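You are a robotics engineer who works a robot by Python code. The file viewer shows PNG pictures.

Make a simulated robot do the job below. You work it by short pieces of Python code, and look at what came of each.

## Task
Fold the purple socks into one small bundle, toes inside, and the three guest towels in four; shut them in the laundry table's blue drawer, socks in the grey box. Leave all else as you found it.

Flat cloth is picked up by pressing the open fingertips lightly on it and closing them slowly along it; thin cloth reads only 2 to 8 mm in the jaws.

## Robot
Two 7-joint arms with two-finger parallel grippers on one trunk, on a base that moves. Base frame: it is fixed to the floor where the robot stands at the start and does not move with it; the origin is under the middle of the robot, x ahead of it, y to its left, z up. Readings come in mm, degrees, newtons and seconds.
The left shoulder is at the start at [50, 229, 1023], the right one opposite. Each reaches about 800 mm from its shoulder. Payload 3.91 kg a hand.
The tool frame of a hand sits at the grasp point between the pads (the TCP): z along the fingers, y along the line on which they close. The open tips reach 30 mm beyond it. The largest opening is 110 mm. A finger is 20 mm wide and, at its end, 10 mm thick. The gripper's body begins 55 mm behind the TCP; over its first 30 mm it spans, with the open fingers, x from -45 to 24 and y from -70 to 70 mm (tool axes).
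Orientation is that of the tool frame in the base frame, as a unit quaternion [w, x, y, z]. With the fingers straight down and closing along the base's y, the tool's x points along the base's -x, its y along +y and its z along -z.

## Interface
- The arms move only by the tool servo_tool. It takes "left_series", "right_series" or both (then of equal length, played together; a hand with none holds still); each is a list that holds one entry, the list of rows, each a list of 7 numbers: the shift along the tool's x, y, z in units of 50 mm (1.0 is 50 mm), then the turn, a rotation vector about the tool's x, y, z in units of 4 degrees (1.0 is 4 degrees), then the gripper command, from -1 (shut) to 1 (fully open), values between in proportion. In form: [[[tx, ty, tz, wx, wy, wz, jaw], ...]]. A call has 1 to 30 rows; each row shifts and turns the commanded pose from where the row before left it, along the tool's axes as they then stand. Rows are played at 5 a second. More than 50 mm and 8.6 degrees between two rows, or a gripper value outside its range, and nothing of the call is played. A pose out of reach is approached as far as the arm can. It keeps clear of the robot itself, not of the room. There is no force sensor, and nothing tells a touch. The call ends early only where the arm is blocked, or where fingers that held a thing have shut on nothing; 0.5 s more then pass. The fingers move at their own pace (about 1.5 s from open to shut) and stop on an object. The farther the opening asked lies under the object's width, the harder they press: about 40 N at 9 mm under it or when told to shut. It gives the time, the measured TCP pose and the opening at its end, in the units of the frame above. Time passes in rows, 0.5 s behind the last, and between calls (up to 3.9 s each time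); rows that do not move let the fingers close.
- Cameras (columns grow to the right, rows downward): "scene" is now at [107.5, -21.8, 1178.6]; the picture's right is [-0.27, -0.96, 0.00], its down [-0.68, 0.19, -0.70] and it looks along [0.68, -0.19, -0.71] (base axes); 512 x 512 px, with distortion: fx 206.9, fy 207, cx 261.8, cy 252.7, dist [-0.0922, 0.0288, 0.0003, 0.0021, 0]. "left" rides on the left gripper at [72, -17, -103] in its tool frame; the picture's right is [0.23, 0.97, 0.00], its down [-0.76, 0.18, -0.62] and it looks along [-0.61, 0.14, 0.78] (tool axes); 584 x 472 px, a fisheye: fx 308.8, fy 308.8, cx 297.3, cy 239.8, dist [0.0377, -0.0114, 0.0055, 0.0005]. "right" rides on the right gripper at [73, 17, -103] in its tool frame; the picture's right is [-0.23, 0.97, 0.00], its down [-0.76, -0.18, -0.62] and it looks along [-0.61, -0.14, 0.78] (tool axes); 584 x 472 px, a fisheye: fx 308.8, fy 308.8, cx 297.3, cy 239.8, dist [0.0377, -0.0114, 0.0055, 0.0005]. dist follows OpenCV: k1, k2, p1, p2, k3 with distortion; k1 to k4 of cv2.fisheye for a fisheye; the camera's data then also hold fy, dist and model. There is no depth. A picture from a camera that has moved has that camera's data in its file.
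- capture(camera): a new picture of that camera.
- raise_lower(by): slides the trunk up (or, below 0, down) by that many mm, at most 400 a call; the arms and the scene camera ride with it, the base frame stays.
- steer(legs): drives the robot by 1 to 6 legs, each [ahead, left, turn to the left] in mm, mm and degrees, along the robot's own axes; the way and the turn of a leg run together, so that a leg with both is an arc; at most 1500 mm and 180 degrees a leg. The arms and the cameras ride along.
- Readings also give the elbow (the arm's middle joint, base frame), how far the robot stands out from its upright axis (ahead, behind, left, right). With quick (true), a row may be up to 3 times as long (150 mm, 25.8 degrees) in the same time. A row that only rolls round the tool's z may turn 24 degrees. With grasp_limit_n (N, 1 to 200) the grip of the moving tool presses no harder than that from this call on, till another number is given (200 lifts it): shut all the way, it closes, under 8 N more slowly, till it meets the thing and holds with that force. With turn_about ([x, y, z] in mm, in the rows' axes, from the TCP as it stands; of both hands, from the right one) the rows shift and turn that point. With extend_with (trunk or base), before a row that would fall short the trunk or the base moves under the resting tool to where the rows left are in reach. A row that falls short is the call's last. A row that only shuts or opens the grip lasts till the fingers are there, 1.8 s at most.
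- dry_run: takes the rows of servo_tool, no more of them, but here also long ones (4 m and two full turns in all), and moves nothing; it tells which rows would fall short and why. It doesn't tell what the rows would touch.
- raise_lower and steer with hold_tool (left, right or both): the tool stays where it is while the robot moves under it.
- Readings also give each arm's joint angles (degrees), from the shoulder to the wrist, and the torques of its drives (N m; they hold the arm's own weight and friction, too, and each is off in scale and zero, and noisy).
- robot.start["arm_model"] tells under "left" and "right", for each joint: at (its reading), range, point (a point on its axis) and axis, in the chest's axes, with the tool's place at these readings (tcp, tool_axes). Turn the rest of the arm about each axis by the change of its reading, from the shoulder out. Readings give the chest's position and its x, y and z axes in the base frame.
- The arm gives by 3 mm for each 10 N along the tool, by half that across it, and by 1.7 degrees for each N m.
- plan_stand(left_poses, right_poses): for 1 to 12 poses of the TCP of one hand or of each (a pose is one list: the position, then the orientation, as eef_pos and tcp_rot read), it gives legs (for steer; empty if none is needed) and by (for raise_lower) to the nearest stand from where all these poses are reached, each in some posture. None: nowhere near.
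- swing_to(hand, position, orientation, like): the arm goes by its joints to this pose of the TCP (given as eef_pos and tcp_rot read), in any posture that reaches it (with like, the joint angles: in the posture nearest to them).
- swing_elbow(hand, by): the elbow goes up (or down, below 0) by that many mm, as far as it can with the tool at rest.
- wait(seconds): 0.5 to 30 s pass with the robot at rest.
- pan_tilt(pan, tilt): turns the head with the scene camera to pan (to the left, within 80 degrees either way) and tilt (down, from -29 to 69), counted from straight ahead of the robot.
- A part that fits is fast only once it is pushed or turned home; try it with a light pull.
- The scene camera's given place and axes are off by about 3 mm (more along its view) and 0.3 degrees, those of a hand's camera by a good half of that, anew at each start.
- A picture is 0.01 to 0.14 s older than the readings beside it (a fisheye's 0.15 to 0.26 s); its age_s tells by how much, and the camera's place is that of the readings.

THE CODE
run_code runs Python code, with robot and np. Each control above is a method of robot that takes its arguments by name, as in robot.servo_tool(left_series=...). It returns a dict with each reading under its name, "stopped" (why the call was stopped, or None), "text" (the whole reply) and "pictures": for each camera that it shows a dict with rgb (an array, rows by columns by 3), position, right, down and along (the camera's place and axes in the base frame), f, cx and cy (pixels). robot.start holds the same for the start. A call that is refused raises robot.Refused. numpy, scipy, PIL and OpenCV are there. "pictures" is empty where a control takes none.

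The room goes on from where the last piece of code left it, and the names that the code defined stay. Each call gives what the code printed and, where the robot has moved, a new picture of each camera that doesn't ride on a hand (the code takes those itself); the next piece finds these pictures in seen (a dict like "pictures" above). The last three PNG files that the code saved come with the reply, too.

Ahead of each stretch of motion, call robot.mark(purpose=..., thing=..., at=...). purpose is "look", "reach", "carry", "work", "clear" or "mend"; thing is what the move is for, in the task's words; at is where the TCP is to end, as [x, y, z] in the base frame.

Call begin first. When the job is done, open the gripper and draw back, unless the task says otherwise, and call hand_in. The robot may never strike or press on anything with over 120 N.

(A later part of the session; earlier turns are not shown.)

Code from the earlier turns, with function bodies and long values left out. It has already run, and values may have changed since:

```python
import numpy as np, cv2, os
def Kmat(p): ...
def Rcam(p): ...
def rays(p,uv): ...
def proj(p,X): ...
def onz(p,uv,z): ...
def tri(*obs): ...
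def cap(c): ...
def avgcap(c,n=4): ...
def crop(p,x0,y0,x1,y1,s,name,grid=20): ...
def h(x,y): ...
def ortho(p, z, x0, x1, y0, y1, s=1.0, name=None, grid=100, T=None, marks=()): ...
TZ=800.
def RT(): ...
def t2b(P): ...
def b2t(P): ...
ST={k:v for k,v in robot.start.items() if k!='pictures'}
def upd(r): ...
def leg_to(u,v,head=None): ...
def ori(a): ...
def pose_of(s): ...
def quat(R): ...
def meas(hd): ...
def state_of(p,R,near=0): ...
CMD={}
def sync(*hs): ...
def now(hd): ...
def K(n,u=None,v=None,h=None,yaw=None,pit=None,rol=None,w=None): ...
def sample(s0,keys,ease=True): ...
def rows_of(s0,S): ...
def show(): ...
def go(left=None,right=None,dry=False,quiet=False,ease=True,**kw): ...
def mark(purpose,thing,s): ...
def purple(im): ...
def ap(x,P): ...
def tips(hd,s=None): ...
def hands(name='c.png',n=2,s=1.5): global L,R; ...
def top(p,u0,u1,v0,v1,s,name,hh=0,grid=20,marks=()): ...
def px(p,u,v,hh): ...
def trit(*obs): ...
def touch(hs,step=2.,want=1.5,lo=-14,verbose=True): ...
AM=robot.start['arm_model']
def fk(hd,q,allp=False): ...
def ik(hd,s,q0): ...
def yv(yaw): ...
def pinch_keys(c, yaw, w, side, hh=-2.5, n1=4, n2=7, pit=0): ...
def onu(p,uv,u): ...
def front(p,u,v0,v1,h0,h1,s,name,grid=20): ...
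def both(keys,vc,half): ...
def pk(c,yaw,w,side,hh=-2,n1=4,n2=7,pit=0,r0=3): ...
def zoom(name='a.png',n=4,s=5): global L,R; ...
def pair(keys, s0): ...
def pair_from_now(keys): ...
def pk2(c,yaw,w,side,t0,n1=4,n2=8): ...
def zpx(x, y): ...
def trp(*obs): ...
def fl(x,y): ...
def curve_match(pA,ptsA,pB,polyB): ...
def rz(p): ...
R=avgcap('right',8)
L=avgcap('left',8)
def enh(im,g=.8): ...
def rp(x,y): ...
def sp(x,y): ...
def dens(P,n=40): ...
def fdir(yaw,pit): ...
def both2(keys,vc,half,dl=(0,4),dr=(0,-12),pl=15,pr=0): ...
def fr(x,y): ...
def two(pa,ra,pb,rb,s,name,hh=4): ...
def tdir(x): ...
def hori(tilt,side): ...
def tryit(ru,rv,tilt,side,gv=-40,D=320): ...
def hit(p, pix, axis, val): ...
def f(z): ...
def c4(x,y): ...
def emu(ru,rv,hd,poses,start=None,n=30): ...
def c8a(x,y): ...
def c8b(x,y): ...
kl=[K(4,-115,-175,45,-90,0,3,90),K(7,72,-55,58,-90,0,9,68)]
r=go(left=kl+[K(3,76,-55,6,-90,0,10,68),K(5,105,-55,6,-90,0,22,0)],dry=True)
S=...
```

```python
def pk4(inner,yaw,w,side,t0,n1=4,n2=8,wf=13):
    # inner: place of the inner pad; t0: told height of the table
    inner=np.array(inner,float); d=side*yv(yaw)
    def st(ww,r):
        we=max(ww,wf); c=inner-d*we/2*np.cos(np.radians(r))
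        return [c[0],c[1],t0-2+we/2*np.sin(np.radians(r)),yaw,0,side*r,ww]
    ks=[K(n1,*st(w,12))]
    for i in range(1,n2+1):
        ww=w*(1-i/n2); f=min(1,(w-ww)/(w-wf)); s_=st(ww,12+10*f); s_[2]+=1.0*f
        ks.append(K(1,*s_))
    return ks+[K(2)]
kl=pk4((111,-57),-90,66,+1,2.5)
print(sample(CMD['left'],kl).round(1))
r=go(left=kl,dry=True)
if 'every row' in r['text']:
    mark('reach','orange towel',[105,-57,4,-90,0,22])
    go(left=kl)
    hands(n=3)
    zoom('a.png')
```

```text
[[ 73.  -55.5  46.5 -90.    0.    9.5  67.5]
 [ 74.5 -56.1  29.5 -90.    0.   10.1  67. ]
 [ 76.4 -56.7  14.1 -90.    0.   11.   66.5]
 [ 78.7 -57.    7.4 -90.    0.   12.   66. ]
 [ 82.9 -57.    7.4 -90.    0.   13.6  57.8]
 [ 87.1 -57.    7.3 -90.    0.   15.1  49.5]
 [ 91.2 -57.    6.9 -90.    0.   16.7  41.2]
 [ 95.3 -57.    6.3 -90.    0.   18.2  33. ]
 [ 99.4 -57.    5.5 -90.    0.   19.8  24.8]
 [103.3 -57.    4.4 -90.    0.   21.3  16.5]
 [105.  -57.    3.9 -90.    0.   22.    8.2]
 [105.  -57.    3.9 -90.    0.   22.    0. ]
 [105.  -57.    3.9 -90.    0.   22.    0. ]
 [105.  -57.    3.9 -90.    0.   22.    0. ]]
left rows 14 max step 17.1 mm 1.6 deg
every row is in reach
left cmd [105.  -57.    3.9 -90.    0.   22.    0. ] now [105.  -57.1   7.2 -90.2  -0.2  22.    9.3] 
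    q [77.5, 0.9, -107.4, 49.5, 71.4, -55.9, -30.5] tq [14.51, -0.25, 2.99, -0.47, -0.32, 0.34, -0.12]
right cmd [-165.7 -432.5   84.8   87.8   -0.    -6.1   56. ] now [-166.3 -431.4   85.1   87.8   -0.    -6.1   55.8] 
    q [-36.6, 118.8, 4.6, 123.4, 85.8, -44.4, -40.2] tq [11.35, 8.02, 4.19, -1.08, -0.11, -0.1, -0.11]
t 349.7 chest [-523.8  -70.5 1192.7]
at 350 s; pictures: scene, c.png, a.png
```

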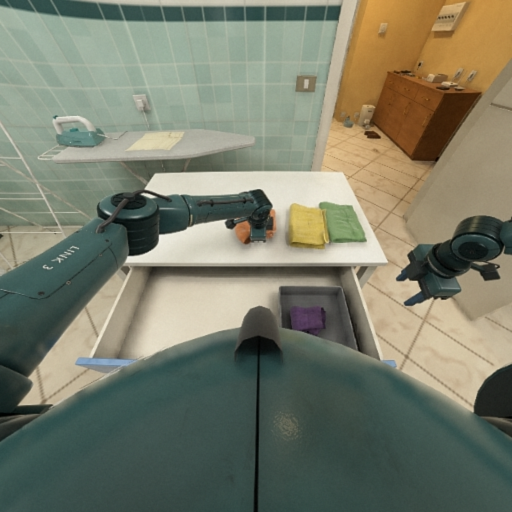

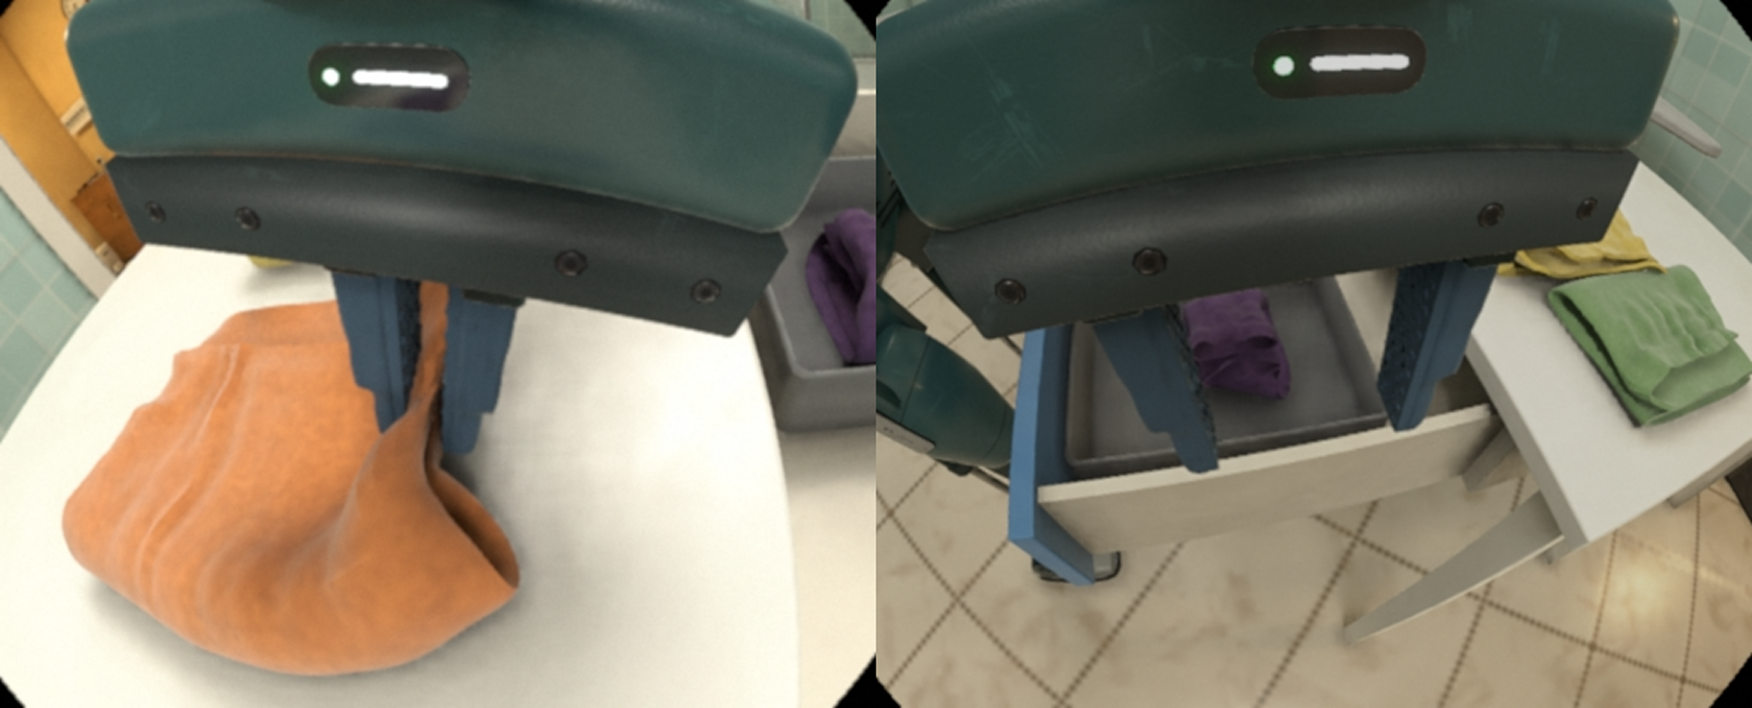

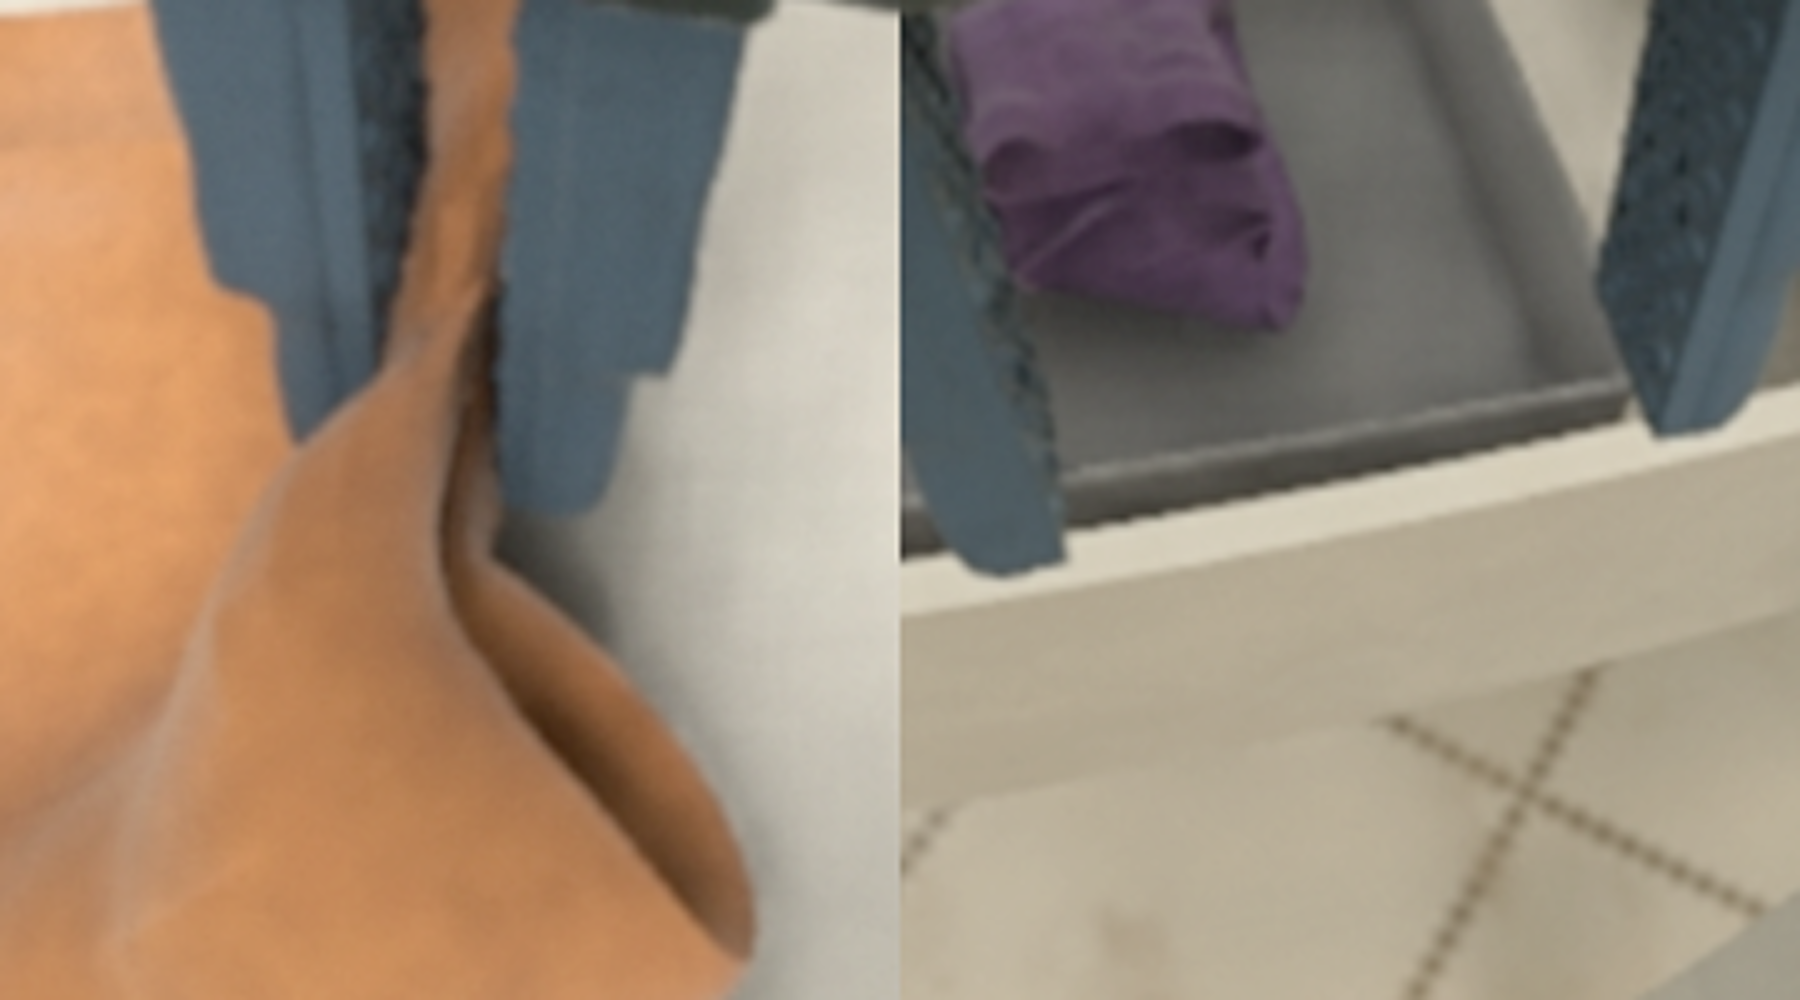

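```python
mark('carry','orange towel into the drawer',[100,-30,110,-90,0,22])
go(left=[K(3,104,-55,35),K(4,100,-35,110,-90,0,20)])
hands(n=3)
S=avgcap('scene',3)
crop(S,200,170,330,280,8,'a.png')
```

```text
left cmd [100. -35. 110. -90.   0.  20.   0.] now [ 99.7 -34.3 111.2 -90.1  -0.1  20.1   8.7] 
    q [88.8, 9.5, -103.4, 63.9, 77.2, -66.1, -30.6] tq [16.65, 0.71, 5.45, -0.62, -0.4, 0.23, -0.1]
right cmd [-165.7 -432.5   84.8   87.8   -0.    -6.1   56. ] now [-166.1 -431.3   85.    87.8   -0.    -6.1   55.8] 
    q [-36.9, 118.8, 4.7, 123.3, 85.7, -44.3, -40.1] tq [10.23, 8.48, 4.35, -1.14, -0.16, -0.06, -0.07]
t 351.5 chest [-523.3  -70.6 1193.9]
at 352 s; pictures: scene, c.png, a.png
```

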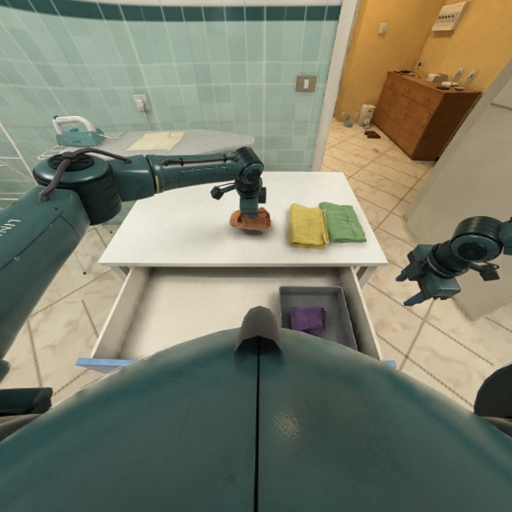

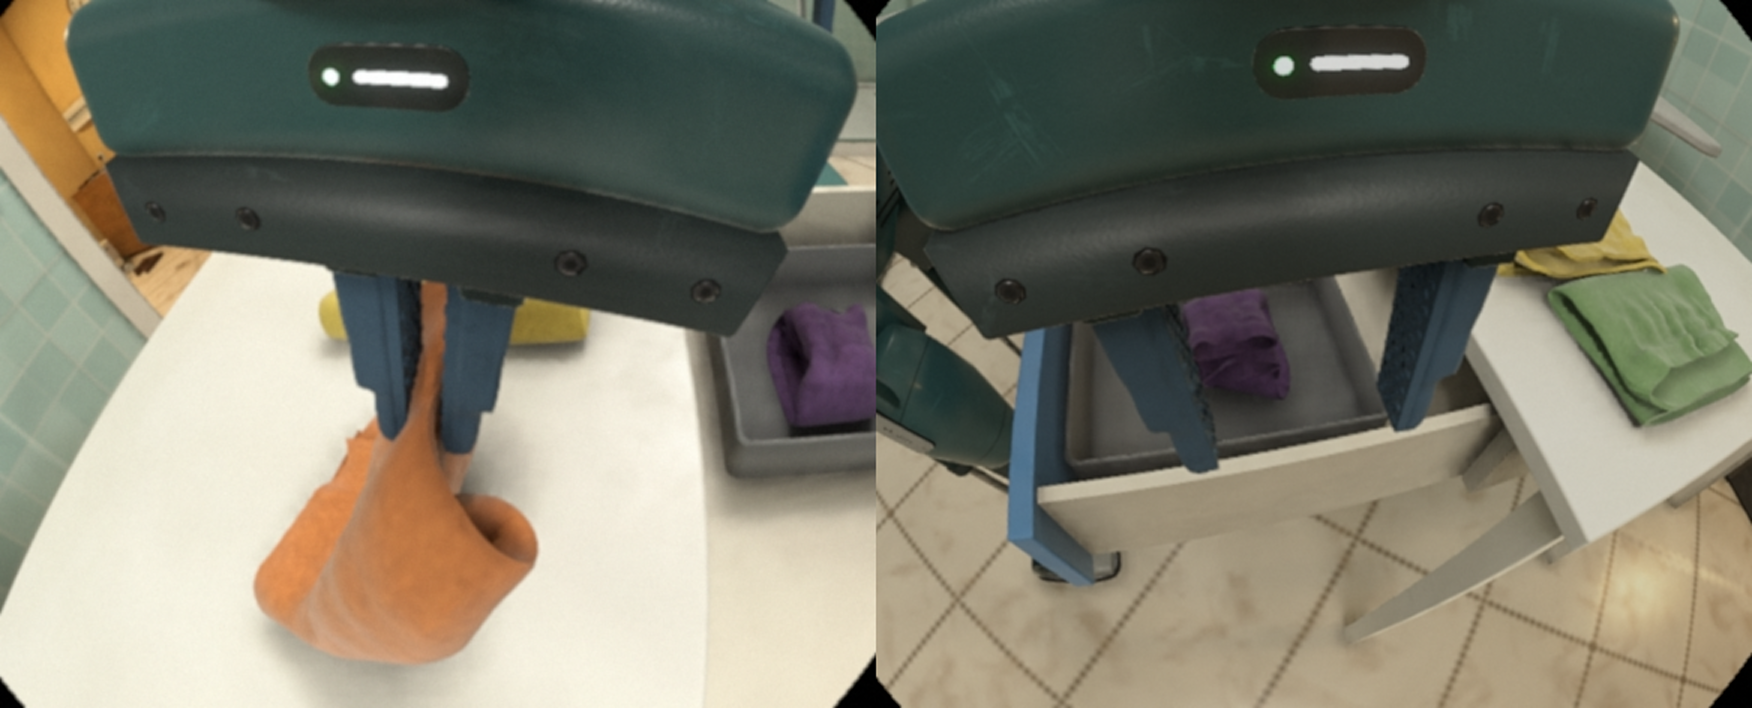

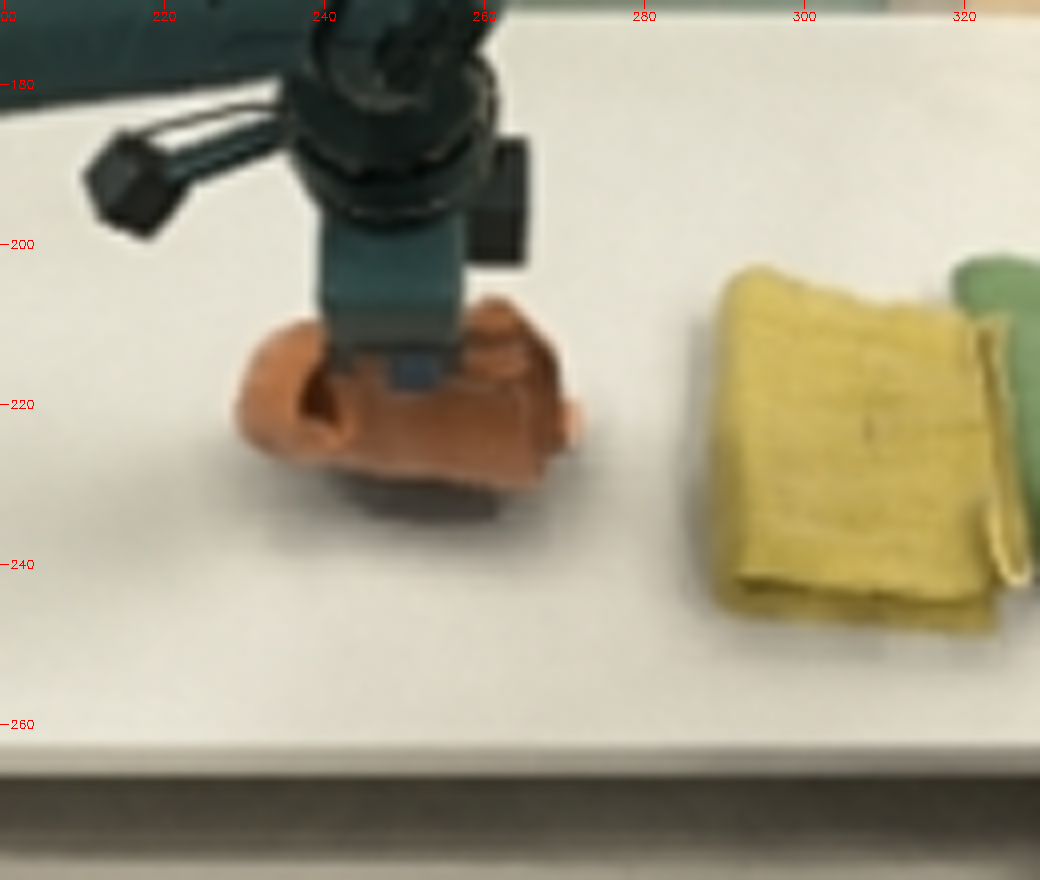

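```python
kl=[K(4,85,20,200,-90,0,22),K(9,-52,270,195,-90,0,24)]
r=go(left=kl+[K(5,-52,270,60),K(8,-245,270,-100,-90,0,5)],dry=True)
if 'every row' in r['text']:
    mark('carry','orange towel into the drawer',[-52,270,195,-90,0,24])
    go(left=kl)
    upd(robot.wait(seconds=0.5)) if False else None
    S=avgcap('scene',2); hands(n=2); S=avgcap('scene',2)
    crop(S,60,170,230,340,6,'a.png')
```

```text
left rows 26 max step 43.2 mm 3.3 deg
every row is in reach
left cmd [-52. 270. 195. -90.   0.  24.   0.] now [-51.8 271.  195.  -89.8  -0.   23.8   8.7] 
    q [102.1, 75.6, -103.0, 117.5, 75.4, -70.1, -45.0] tq [8.85, -1.47, 6.29, -0.25, -0.44, 0.49, -0.07]
right cmd [-165.7 -432.5   84.8   87.8   -0.    -6.1   56. ] now [-165.9 -431.5   84.9   87.8   -0.    -6.1   55.8] 
    q [-36.6, 118.8, 4.6, 123.3, 85.8, -44.4, -40.2] tq [10.48, 8.55, 4.23, -0.94, -0.11, -0.1, -0.1]
t 354.8 chest [-522.7  -70.6 1192.8]
at 356 s; pictures: scene, c.png, a.png
```

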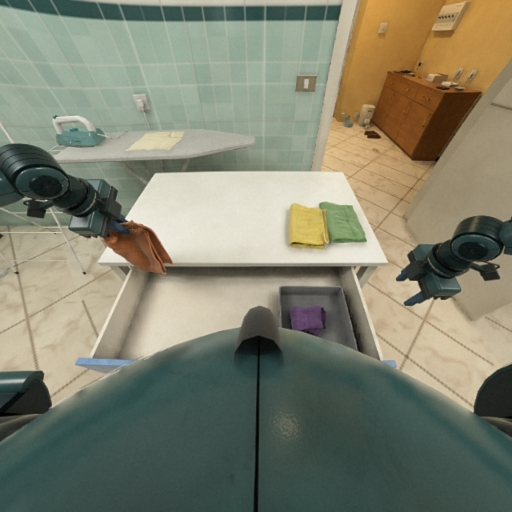

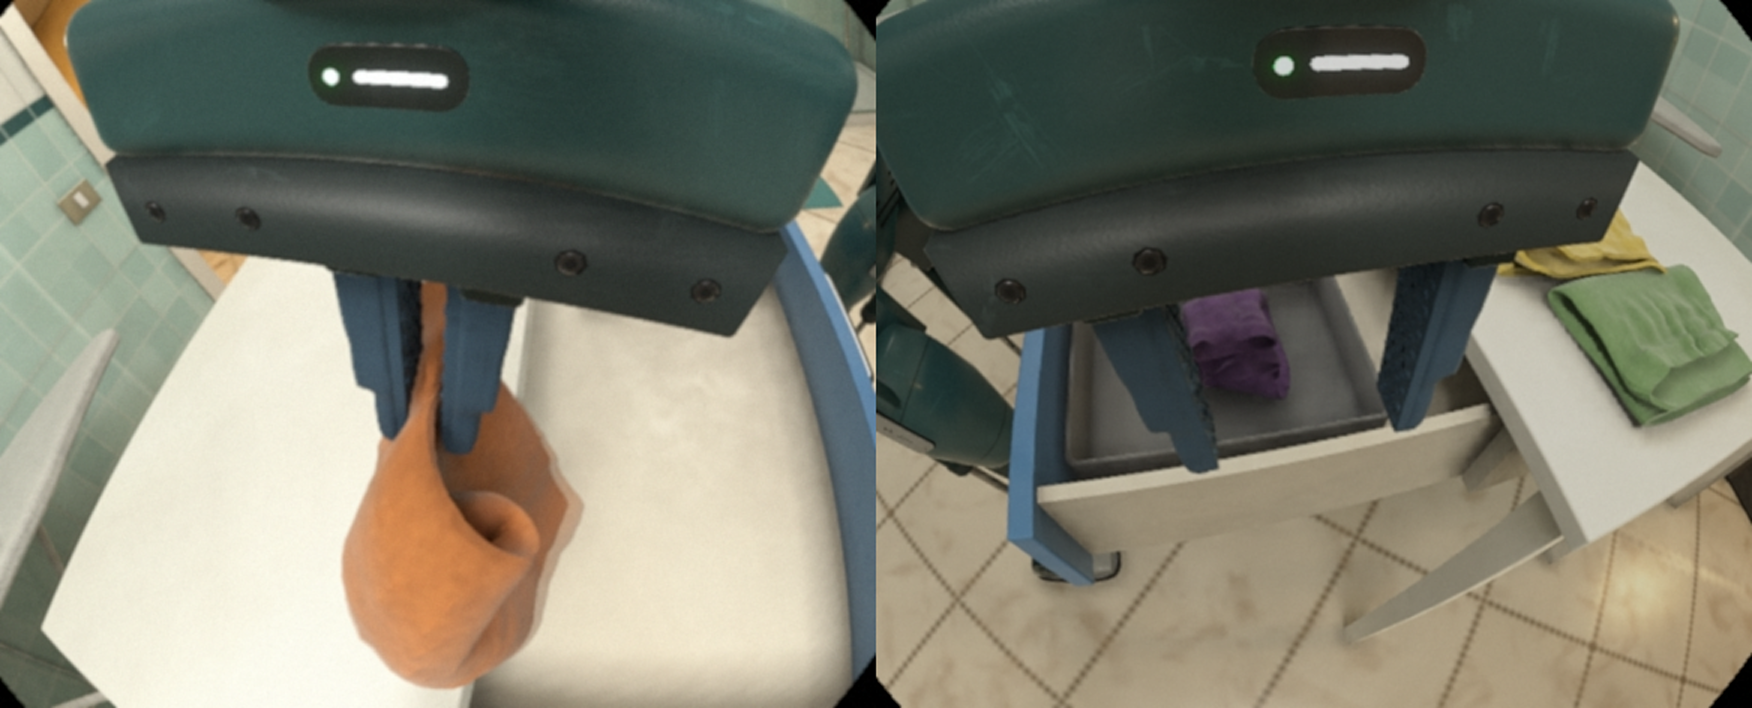

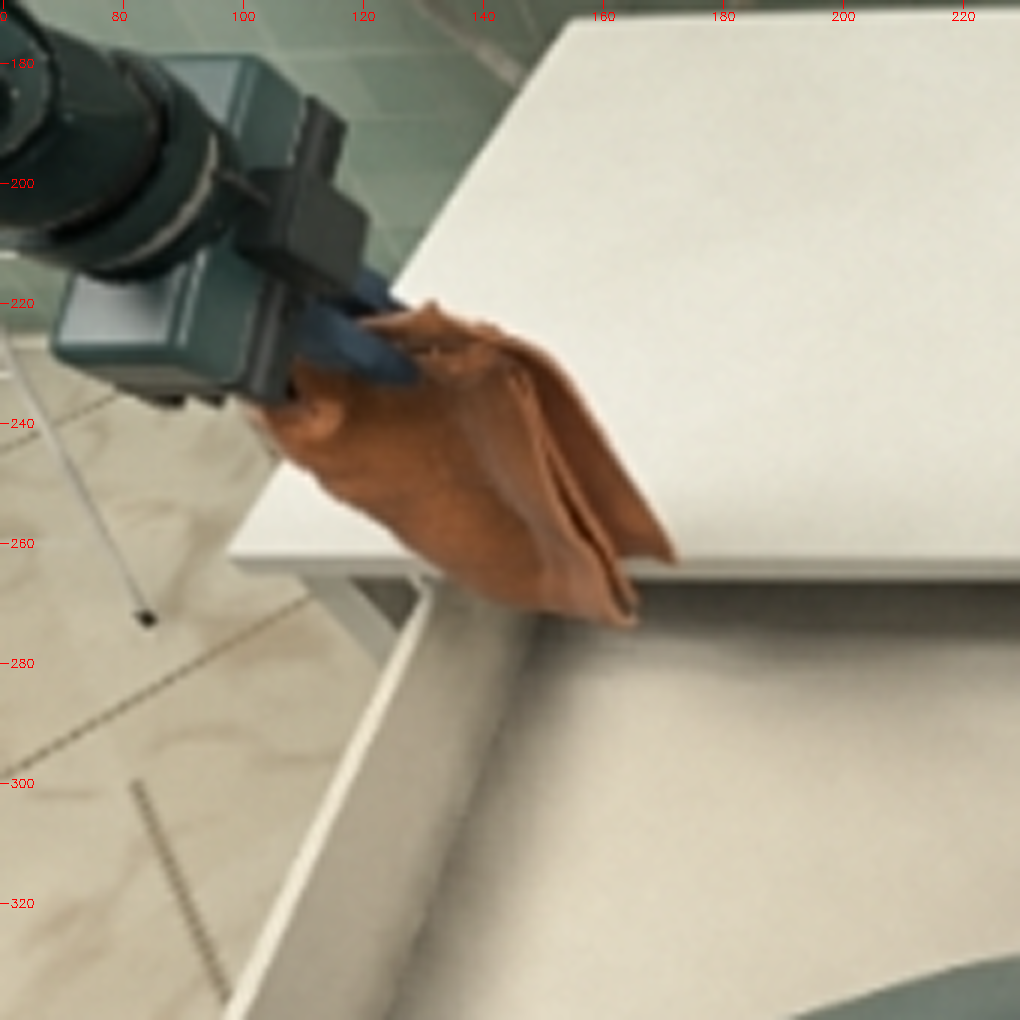

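```python
kl=[K(5,-68,272,78,-90,0,24),K(3,-108,273,25,-90,0,22),K(4,-190,274,-42,-90,0,14)]
r=go(left=kl,dry=True)
if 'every row' in r['text']:
    mark('carry','orange towel into the drawer',[-236,274,-98,-90,0,3])
    go(left=kl)
    hands(n=2); S=avgcap('scene',3)
    crop(S,60,230,230,400,6,'a.png')
    top(L,-320,0,150,400,3,'b.png',hh=-122)
```

```text
left rows 12 max step 30.4 mm 2.4 deg
every row is in reach
left cmd [-190.  274.  -42.  -90.    0.   14.    0.] now [-190.1  274.4  -42.   -90.     0.2   14.2    8.7] 
    q [72.6, 77.0, -119.7, 120.0, 42.6, -46.2, -25.0] tq [5.75, 2.69, 3.61, 1.99, -0.14, 0.19, -0.11]
right cmd [-165.7 -432.5   84.8   87.8   -0.    -6.1   56. ] now [-166.  -431.4   85.    87.8   -0.    -6.1   55.8] 
    q [-36.8, 118.8, 4.6, 123.3, 85.7, -44.3, -40.1] tq [10.48, 8.01, 4.29, -1.01, -0.14, -0.09, -0.08]
t 359.2 chest [-523.   -70.6 1193.5]
at 361 s; pictures: scene, c.png, a.png, b.png
```

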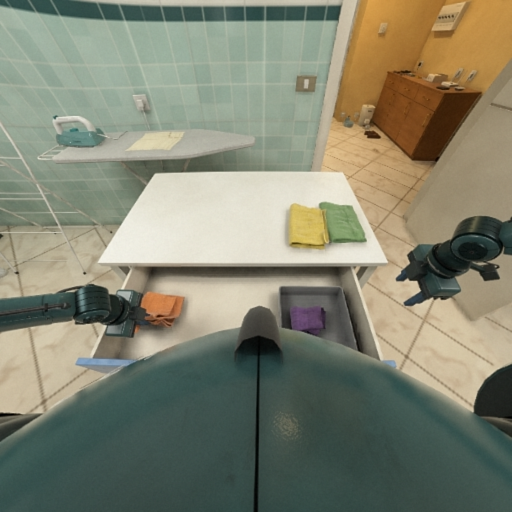

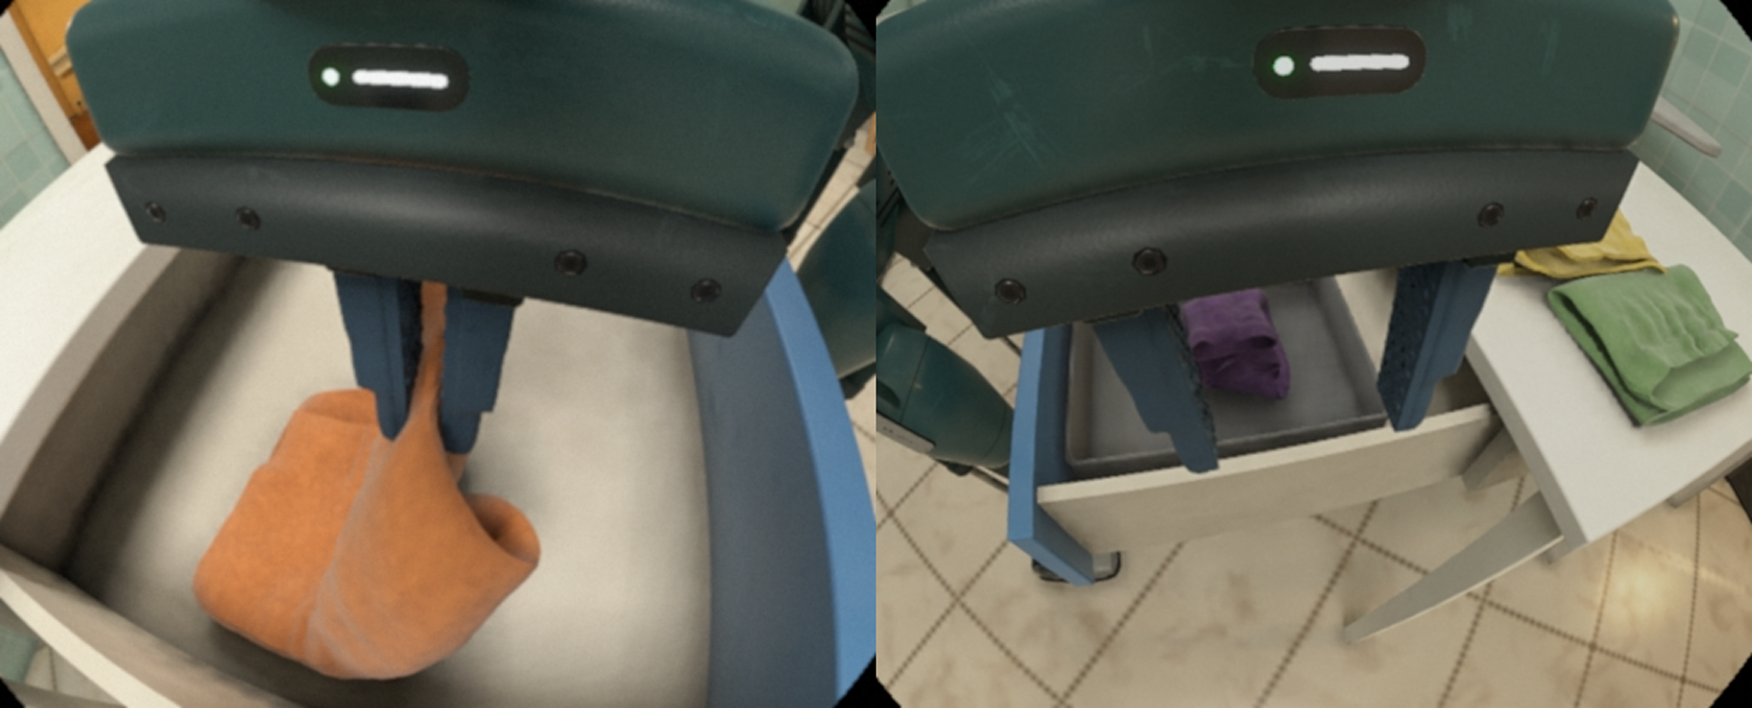

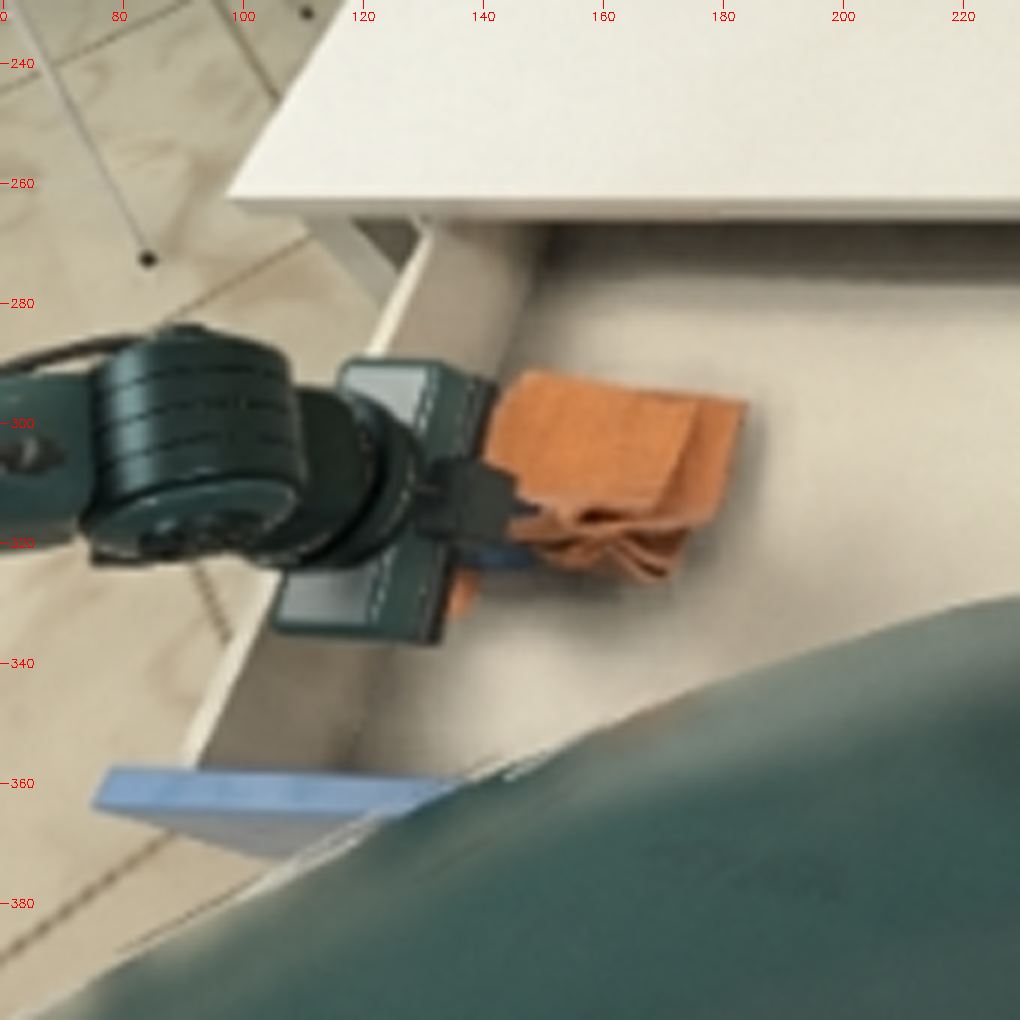

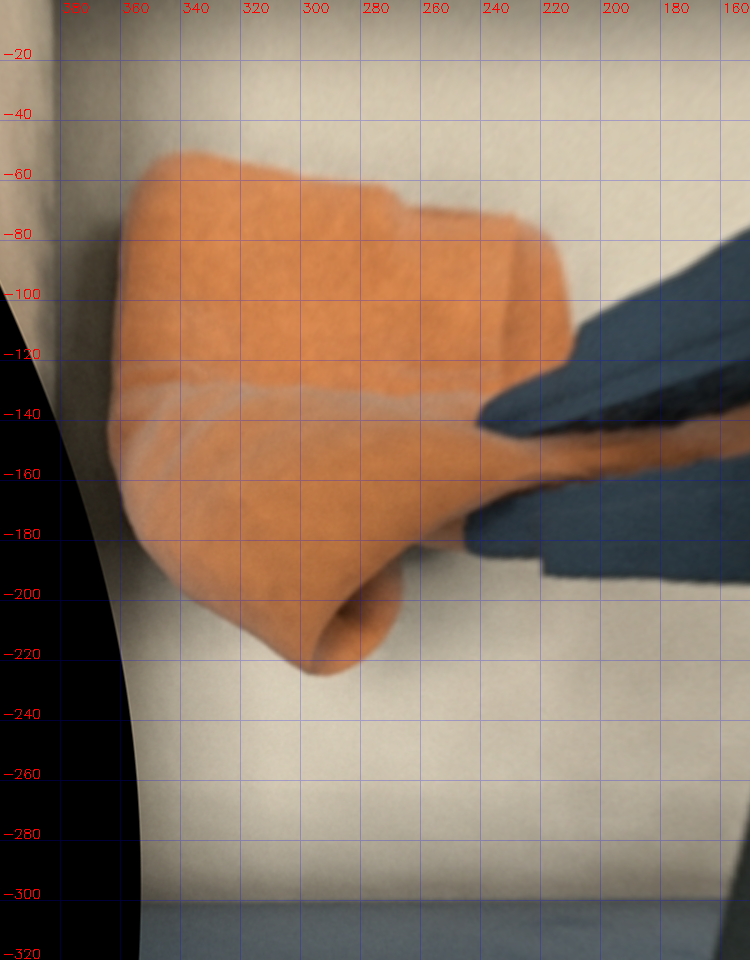

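```python
kl=[K(4,-228,274,-92,-90,0,5),K(4,-252,274,-93,-90,0,2,60),K(4,-245,274,-15,-90,0,0,64)]
r=go(left=kl,dry=True)
if 'every row' in r['text']:
    mark('carry','orange towel into the drawer',[-228,274,-92,-90,0,5])
    go(left=kl[:1],quiet=True)
    mark('clear','orange towel',[-245,274,-15,-90,0,0])
    go(left=kl[1:])
    hands(n=3); S=avgcap('scene',3)
    crop(S,60,230,230,400,6,'a.png')
    top(L,-320,0,150,400,3,'b.png',hh=-118)
```

```text
left rows 12 max step 26.5 mm 2.7 deg
every row is in reach
left cmd [-245.  274.  -15.  -90.    0.    0.   64.] now [-244.6  274.3  -14.6  -90.     0.1    0.2   64.5] 
    q [75.9, 81.4, -117.3, 124.9, 61.6, -58.4, -37.9] tq [4.62, 1.94, 3.82, 2.01, -0.09, 0.1, -0.07]
right cmd [-165.7 -432.5   84.8   87.8   -0.    -6.1   56. ] now [-166.  -431.4   84.9   87.8   -0.    -6.1   55.8] 
    q [-36.9, 118.8, 4.7, 123.3, 85.7, -44.3, -40.1] tq [11.2, 7.79, 4.19, -0.93, -0.11, -0.1, -0.1]
t 365.5 chest [-522.9  -70.7 1193.8]
at 365 s; pictures: scene, c.png, a.png, b.png
```

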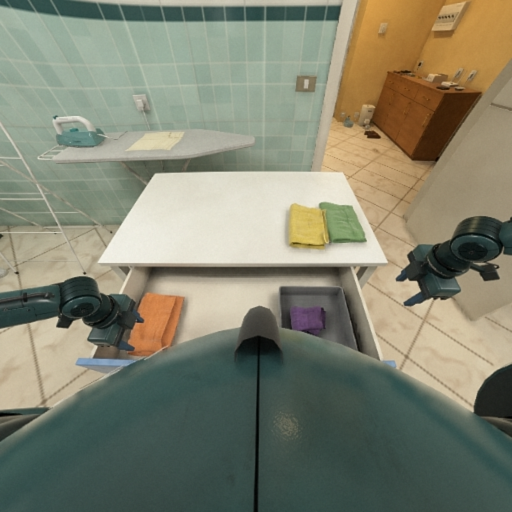

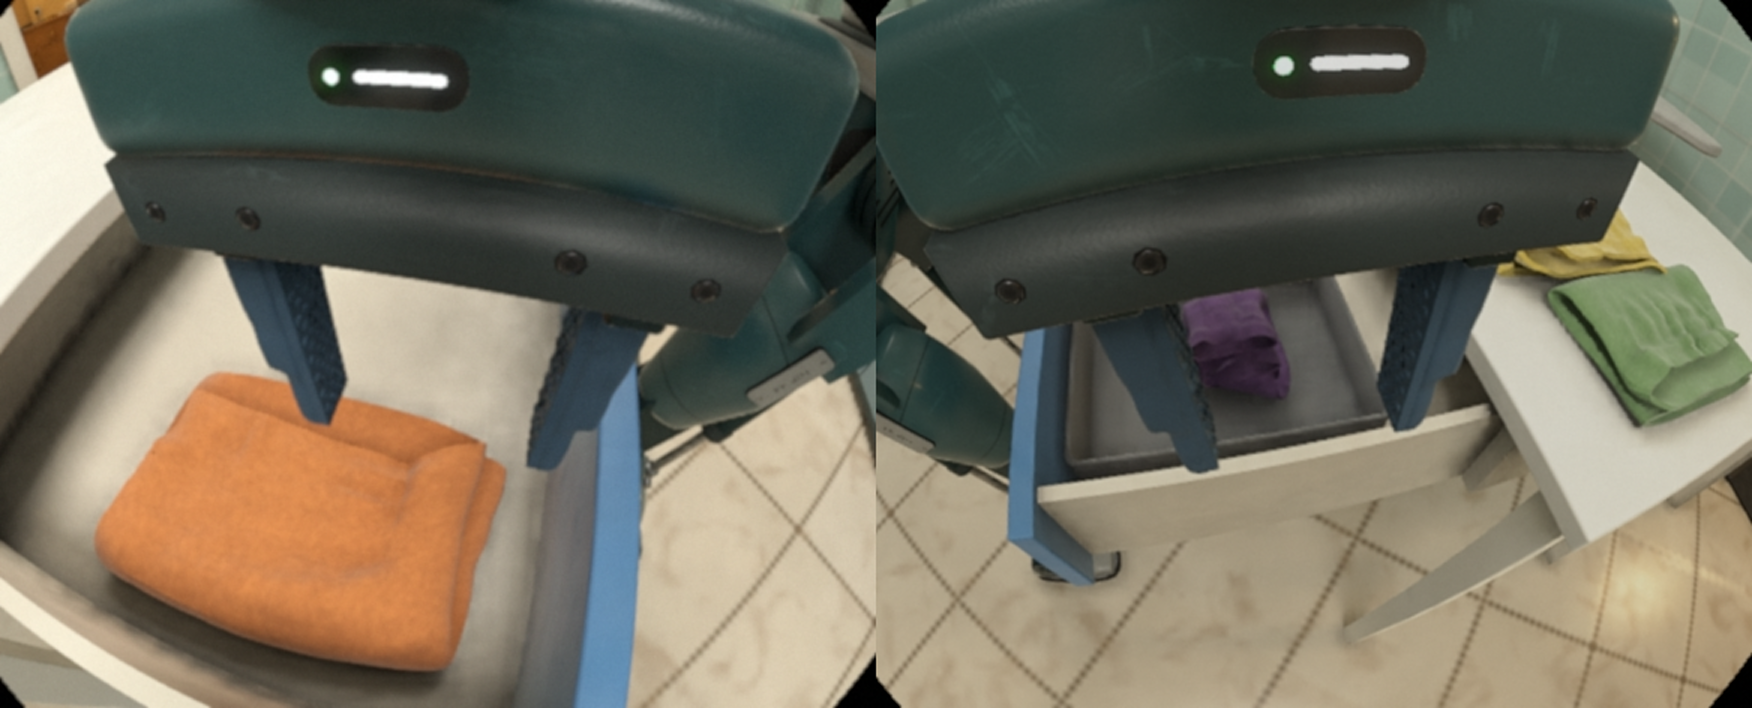

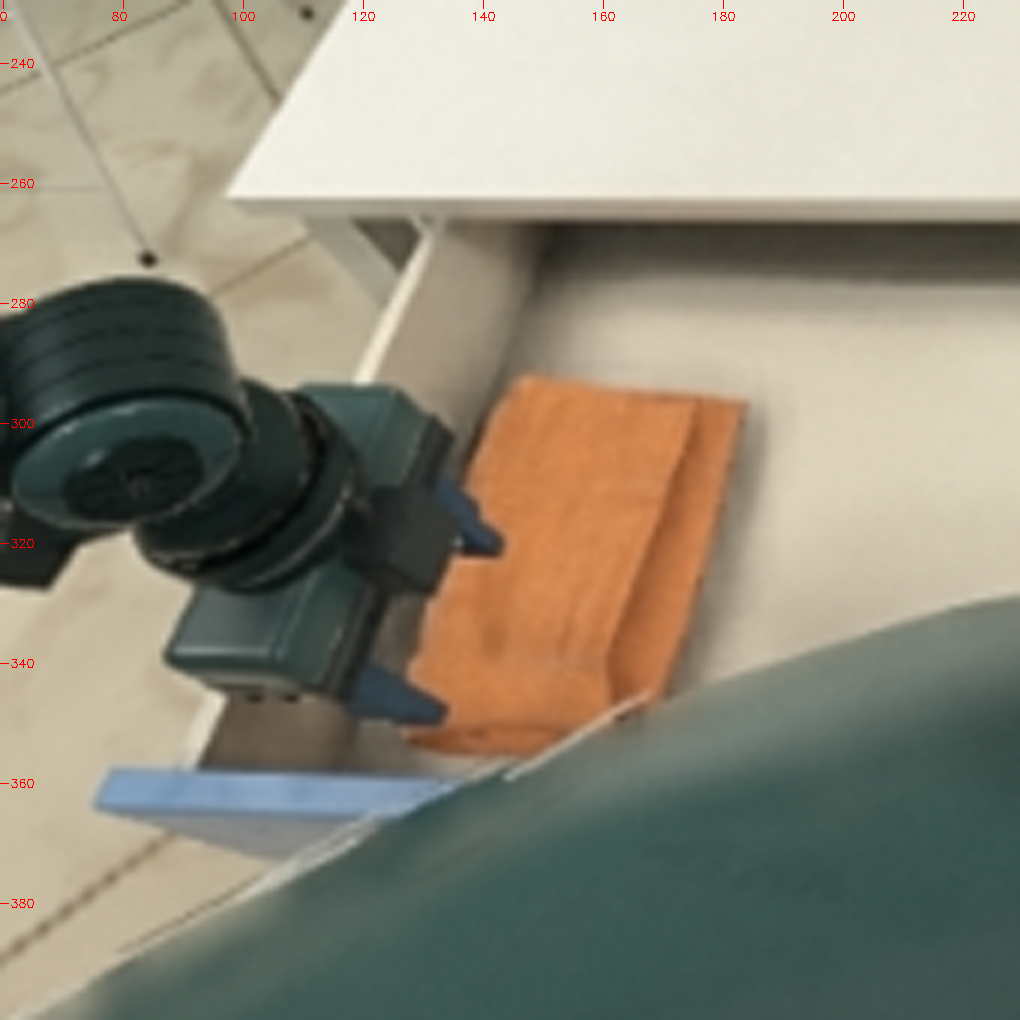

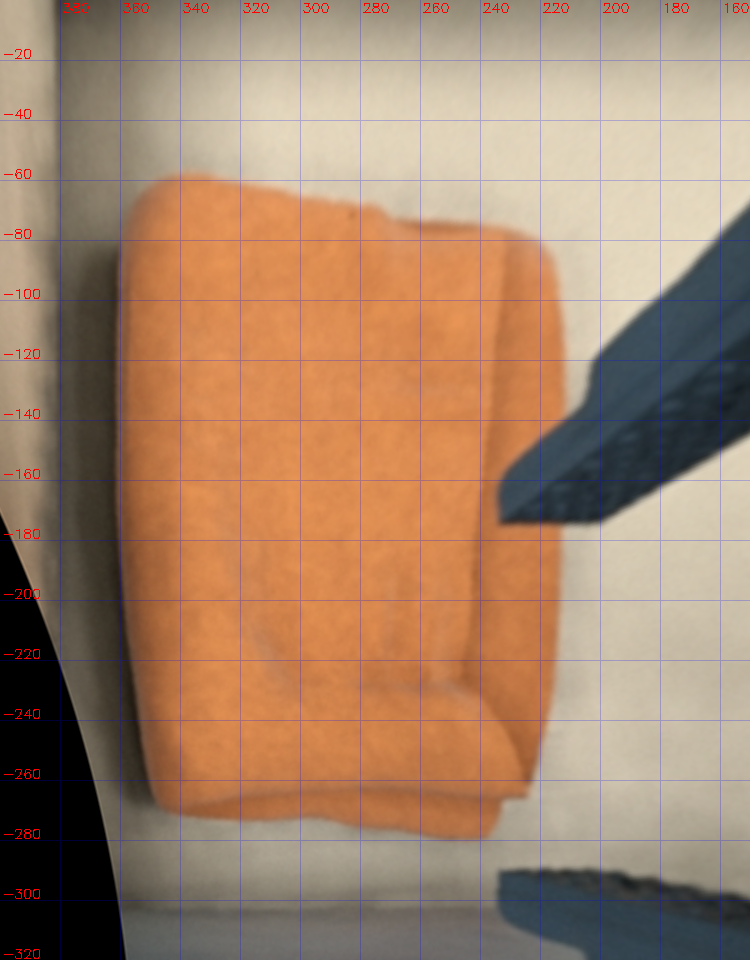

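```python
kr=[K(10,66,-234,58,84,0,-9,66)]
kl=[K(6,-235,310,50,-90,0,0,70)]
r=go(right=kr+[K(3,70,-234,6,84,0,-12,66),K(5,98,-237,4,84,0,-22,0)],left=kl,dry=True)
if 'every row' in r['text']:
    mark('reach','yellow towel',[70,-234,6,84,0,-12])
    go(right=kr,left=kl)
    hands(n=4)
    top(R,0,200,-350,-130,4.5,'b.png',hh=8)
```

```text
left rows 18 max step 15.7 mm 0.0 deg
right rows 18 max step 41.8 mm 2.5 deg
right hand would fall short: row 6, 7, 8, 9, 10, 11, 12, 13, 18 (row 6: joint 1, 2 at its end (1 is at the shoulder); short by 19.0 mm and 0.0 degrees; another posture of the arm reaches the last pose; with extend_with the robot looks for a place from which the rows are in reach)
at 365 s; pictures: scene
```

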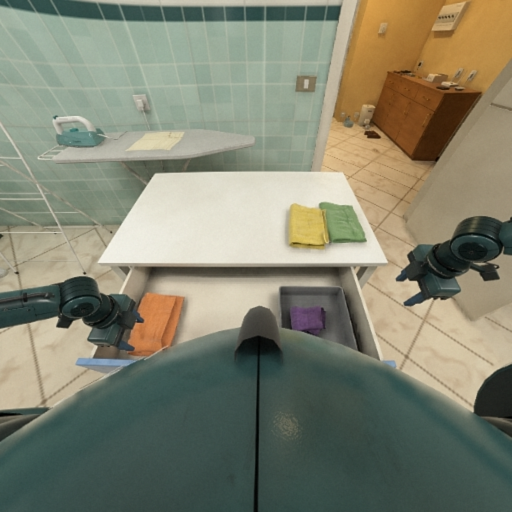

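```python
for j in robot.start['arm_model']['right']['joints'] if 'joints' in robot.start['arm_model']['right'] else robot.start['arm_model']['right']: print(j)
print(b2t(ST['right_elbow']))
```

```text
at
range
point
axis
slides
tcp
tool_axes
[-366.3 -570.7 1303. ]
at 365 s; pictures: none, as the robot has not moved
```

```python
print(AM['right']['range'])
q0=np.array(ST['right_joint angles'])
for tgt in ([30,-240,120,84,0,-9,66],[-60,-330,110,86,0,-8,66]):
  for like in ([85,25,-95,70,75,-65,-35],[60,50,-70,90,80,-60,-40]):
    q1,e=ik('right',tgt,np.array(like,float)); print(tgt,q1.round(0),round(e,2))
    for f in np.linspace(0,1,7):
        P,Rm,pts=fk('right',q0+(q1-q0)*f,True)
        print('   ',(b2t(P+Rm.apply([0,0,30]))-[0,0,TZ]).round(0),tdir(Rm.apply([0,0,1])).round(2),'elbow',(b2t(pts[3])-[0,0,TZ]).round(0))
```

```text
[[-66.0, 170.0], [-23.0, 147.0], [-147.0, 147.0], [2.0, 144.0], [-164.0, 164.0], [-115.0, 115.0], [-172.0, 172.0]]
[30, -240, 120, 84, 0, -9, 66] [ 86.  34. -95.  85.  80. -78. -31.] 0.0
    [-166. -431.   85.] [ 0.1 -0.  -1. ] elbow [-366. -571.  502.]
    [-161. -500.   85.] [ 0.2  0.  -1. ] elbow [-433. -601.  460.]
    [-154. -501.   54.] [ 0.2  0.1 -1. ] elbow [-455. -610.  388.]
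    [-122. -443.   24.] [ 0.1  0.2 -1. ] elbow [-424. -598.  321.]
    [ -73. -358.   23.] [ 0.1  0.3 -0.9] elbow [-352. -566.  288.]
    [ -22. -282.   56.] [ 0.1  0.2 -1. ] elbow [-269. -517.  307.]
    [  30. -240.  120.] [ 0.2 -0.  -1. ] elbow [-205. -457.  375.]
[30, -240, 120, 84, 0, -9, 66] [ 70.  32. -70.  85.  65. -92. -36.] 0.0
    [-166. -431.   85.] [ 0.1 -0.  -1. ] elbow [-366. -571.  502.]
    [-155. -503.   89.] [ 0.2 -0.  -1. ] elbow [-430. -601.  457.]
    [-147. -519.   64.] [ 0.2  0.  -1. ] elbow [-454. -610.  386.]
    [-119. -480.   34.] [ 0.1  0.1 -1. ] elbow [-432. -597.  314.]
    [ -70. -404.   27.] [ 0.1  0.2 -1. ] elbow [-370. -564.  267.]
    [ -17. -317.   56.] [ 0.1  0.1 -1. ] elbow [-289. -513.  263.]
    [  30. -240.  120.] [ 0.2 -0.  -1. ] elbow [-215. -448.  306.]
[-60, -330, 110, 86, 0, -8, 66] [ 85.  57. -97. 108.  78. -77. -33.] 0.0
    [-166. -431.   85.] [ 0.1 -0.  -1. ] elbow [-366. -571.  502.]
    [-172. -488.   94.] [ 0.1 -0.  -1. ] elbow [-427. -595.  479.]
    [-175. -494.   80.] [ 0.1  0.  -1. ] elbow [-458. -608.  430.]
    [-161. -459.   62.] [ 0.1  0.1 -1. ] elbow [-449. -609.  376.]
    [-131. -404.   58.] [ 0.1  0.2 -1. ] elbow [-407. -599.  341.]
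    [ -97. -354.   74.] [ 0.1  0.1 -1. ] elbow [-346. -578.  339.]
    [ -60. -330.  110.] [ 0.1 -0.  -1. ] elbow [-288. -549.  377.]
[-60, -330, 110, 86, 0, -8, 66] [ 63.  55. -68. 108.  69. -89. -36.] 0.0
    [-166. -431.   85.] [ 0.1 -0.  -1. ] elbow [-366. -571.  502.]
    [-167. -485.   95.] [ 0.1 -0.  -1. ] elbow [-421. -595.  476.]
    [-170. -500.   86.] [ 0.1 -0.  -1. ] elbow [-452. -608.  427.]
    [-159. -479.   70.] [ 0.1  0.  -1. ] elbow [-450. -609.  372.]
    [-132. -434.   64.] [ 0.1  0.1 -1. ] elbow [-418. -598.  326.]
    [ -97. -380.   77.] [ 0.1  0.1 -1. ] elbow [-363. -576.  304.]
    [ -60. -330.  110.] [ 0.1 -0.  -1. ] elbow [-299. -544.  313.]
at 365 s; pictures: none, as the robot has not moved
```

```python
tgt=[-45,-310,112,86,0,-8,56]
q1,e=ik('right',tgt,np.array([85,25,-95,70,75,-65,-35.])); p,Rr=pose_of(tgt)
mark('reach','yellow towel',[70,-234,6,84,0,-12])
upd(robot.swing_to(hand='right',position=list(map(float,p)),orientation=list(map(float,quat(Rr))),like=list(map(float,q1)))); print(ST['stopped'])
sync('right'); CMD['right'][6]=56; show()
kr=[K(6,66,-234,58,84,0,-9,66)]
kl=[K(6,-235,310,50,-90,0,0,70)]
r=go(right=kr+[K(3,70,-234,6,84,0,-12,66),K(5,98,-237,4,84,0,-22,0)],left=kl,dry=True)
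if 'every row' in r['text']:
    go(right=kr,left=kl)
    hands(n=4)
    top(R,0,200,-350,-130,4.5,'b.png',hh=8)
```

```text
None
left cmd [-245.  274.  -15.  -90.    0.    0.   64.] now [-244.8  274.   -14.9  -90.     0.2    0.1   64.5] 
    q [76.3, 81.7, -117.3, 125.2, 61.9, -58.8, -38.0] tq [5.44, 2.5, 3.67, 1.81, -0.05, 0.09, -0.05]
right cmd [ -45.  -309.7  111.9   86.     0.2   -7.8   56. ] now [ -45.  -309.7  111.9   86.     0.2   -7.8   55.8] 
    q [83.0, 52.7, -92.3, 105.1, 77.2, -79.2, -32.1] tq [16.73, 0.28, 6.55, 0.13, -0.1, -0.11, -0.13]
t 369.8 chest [-523.2  -70.6 1191.3]
left rows 14 max step 15.7 mm 0.0 deg
right rows 14 max step 31.4 mm 2.5 deg
every row is in reach
left cmd [-235.  310.   50.  -90.    0.    0.   70.] now [-234.9  310.5   50.2  -89.9    0.2    0.1   70.4] 
    q [82.9, 91.6, -109.8, 126.9, 73.4, -68.4, -51.6] tq [4.1, 1.32, 4.35, 1.3, -0.11, 0.07, 0.0]
right cmd [  66. -234.   58.   84.    0.   -9.   66.] now [  66.2 -233.4   58.3   84.2    0.    -9.    65.7] 
    q [78.6, 26.6, -92.9, 69.8, 75.9, -73.3, -38.3] tq [22.05, 0.78, 5.69, 0.7, -0.22, 0.03, -0.07]
t 371.5 chest [-523.   -70.6 1193. ]
at 371 s; pictures: scene, c.png, b.png
```

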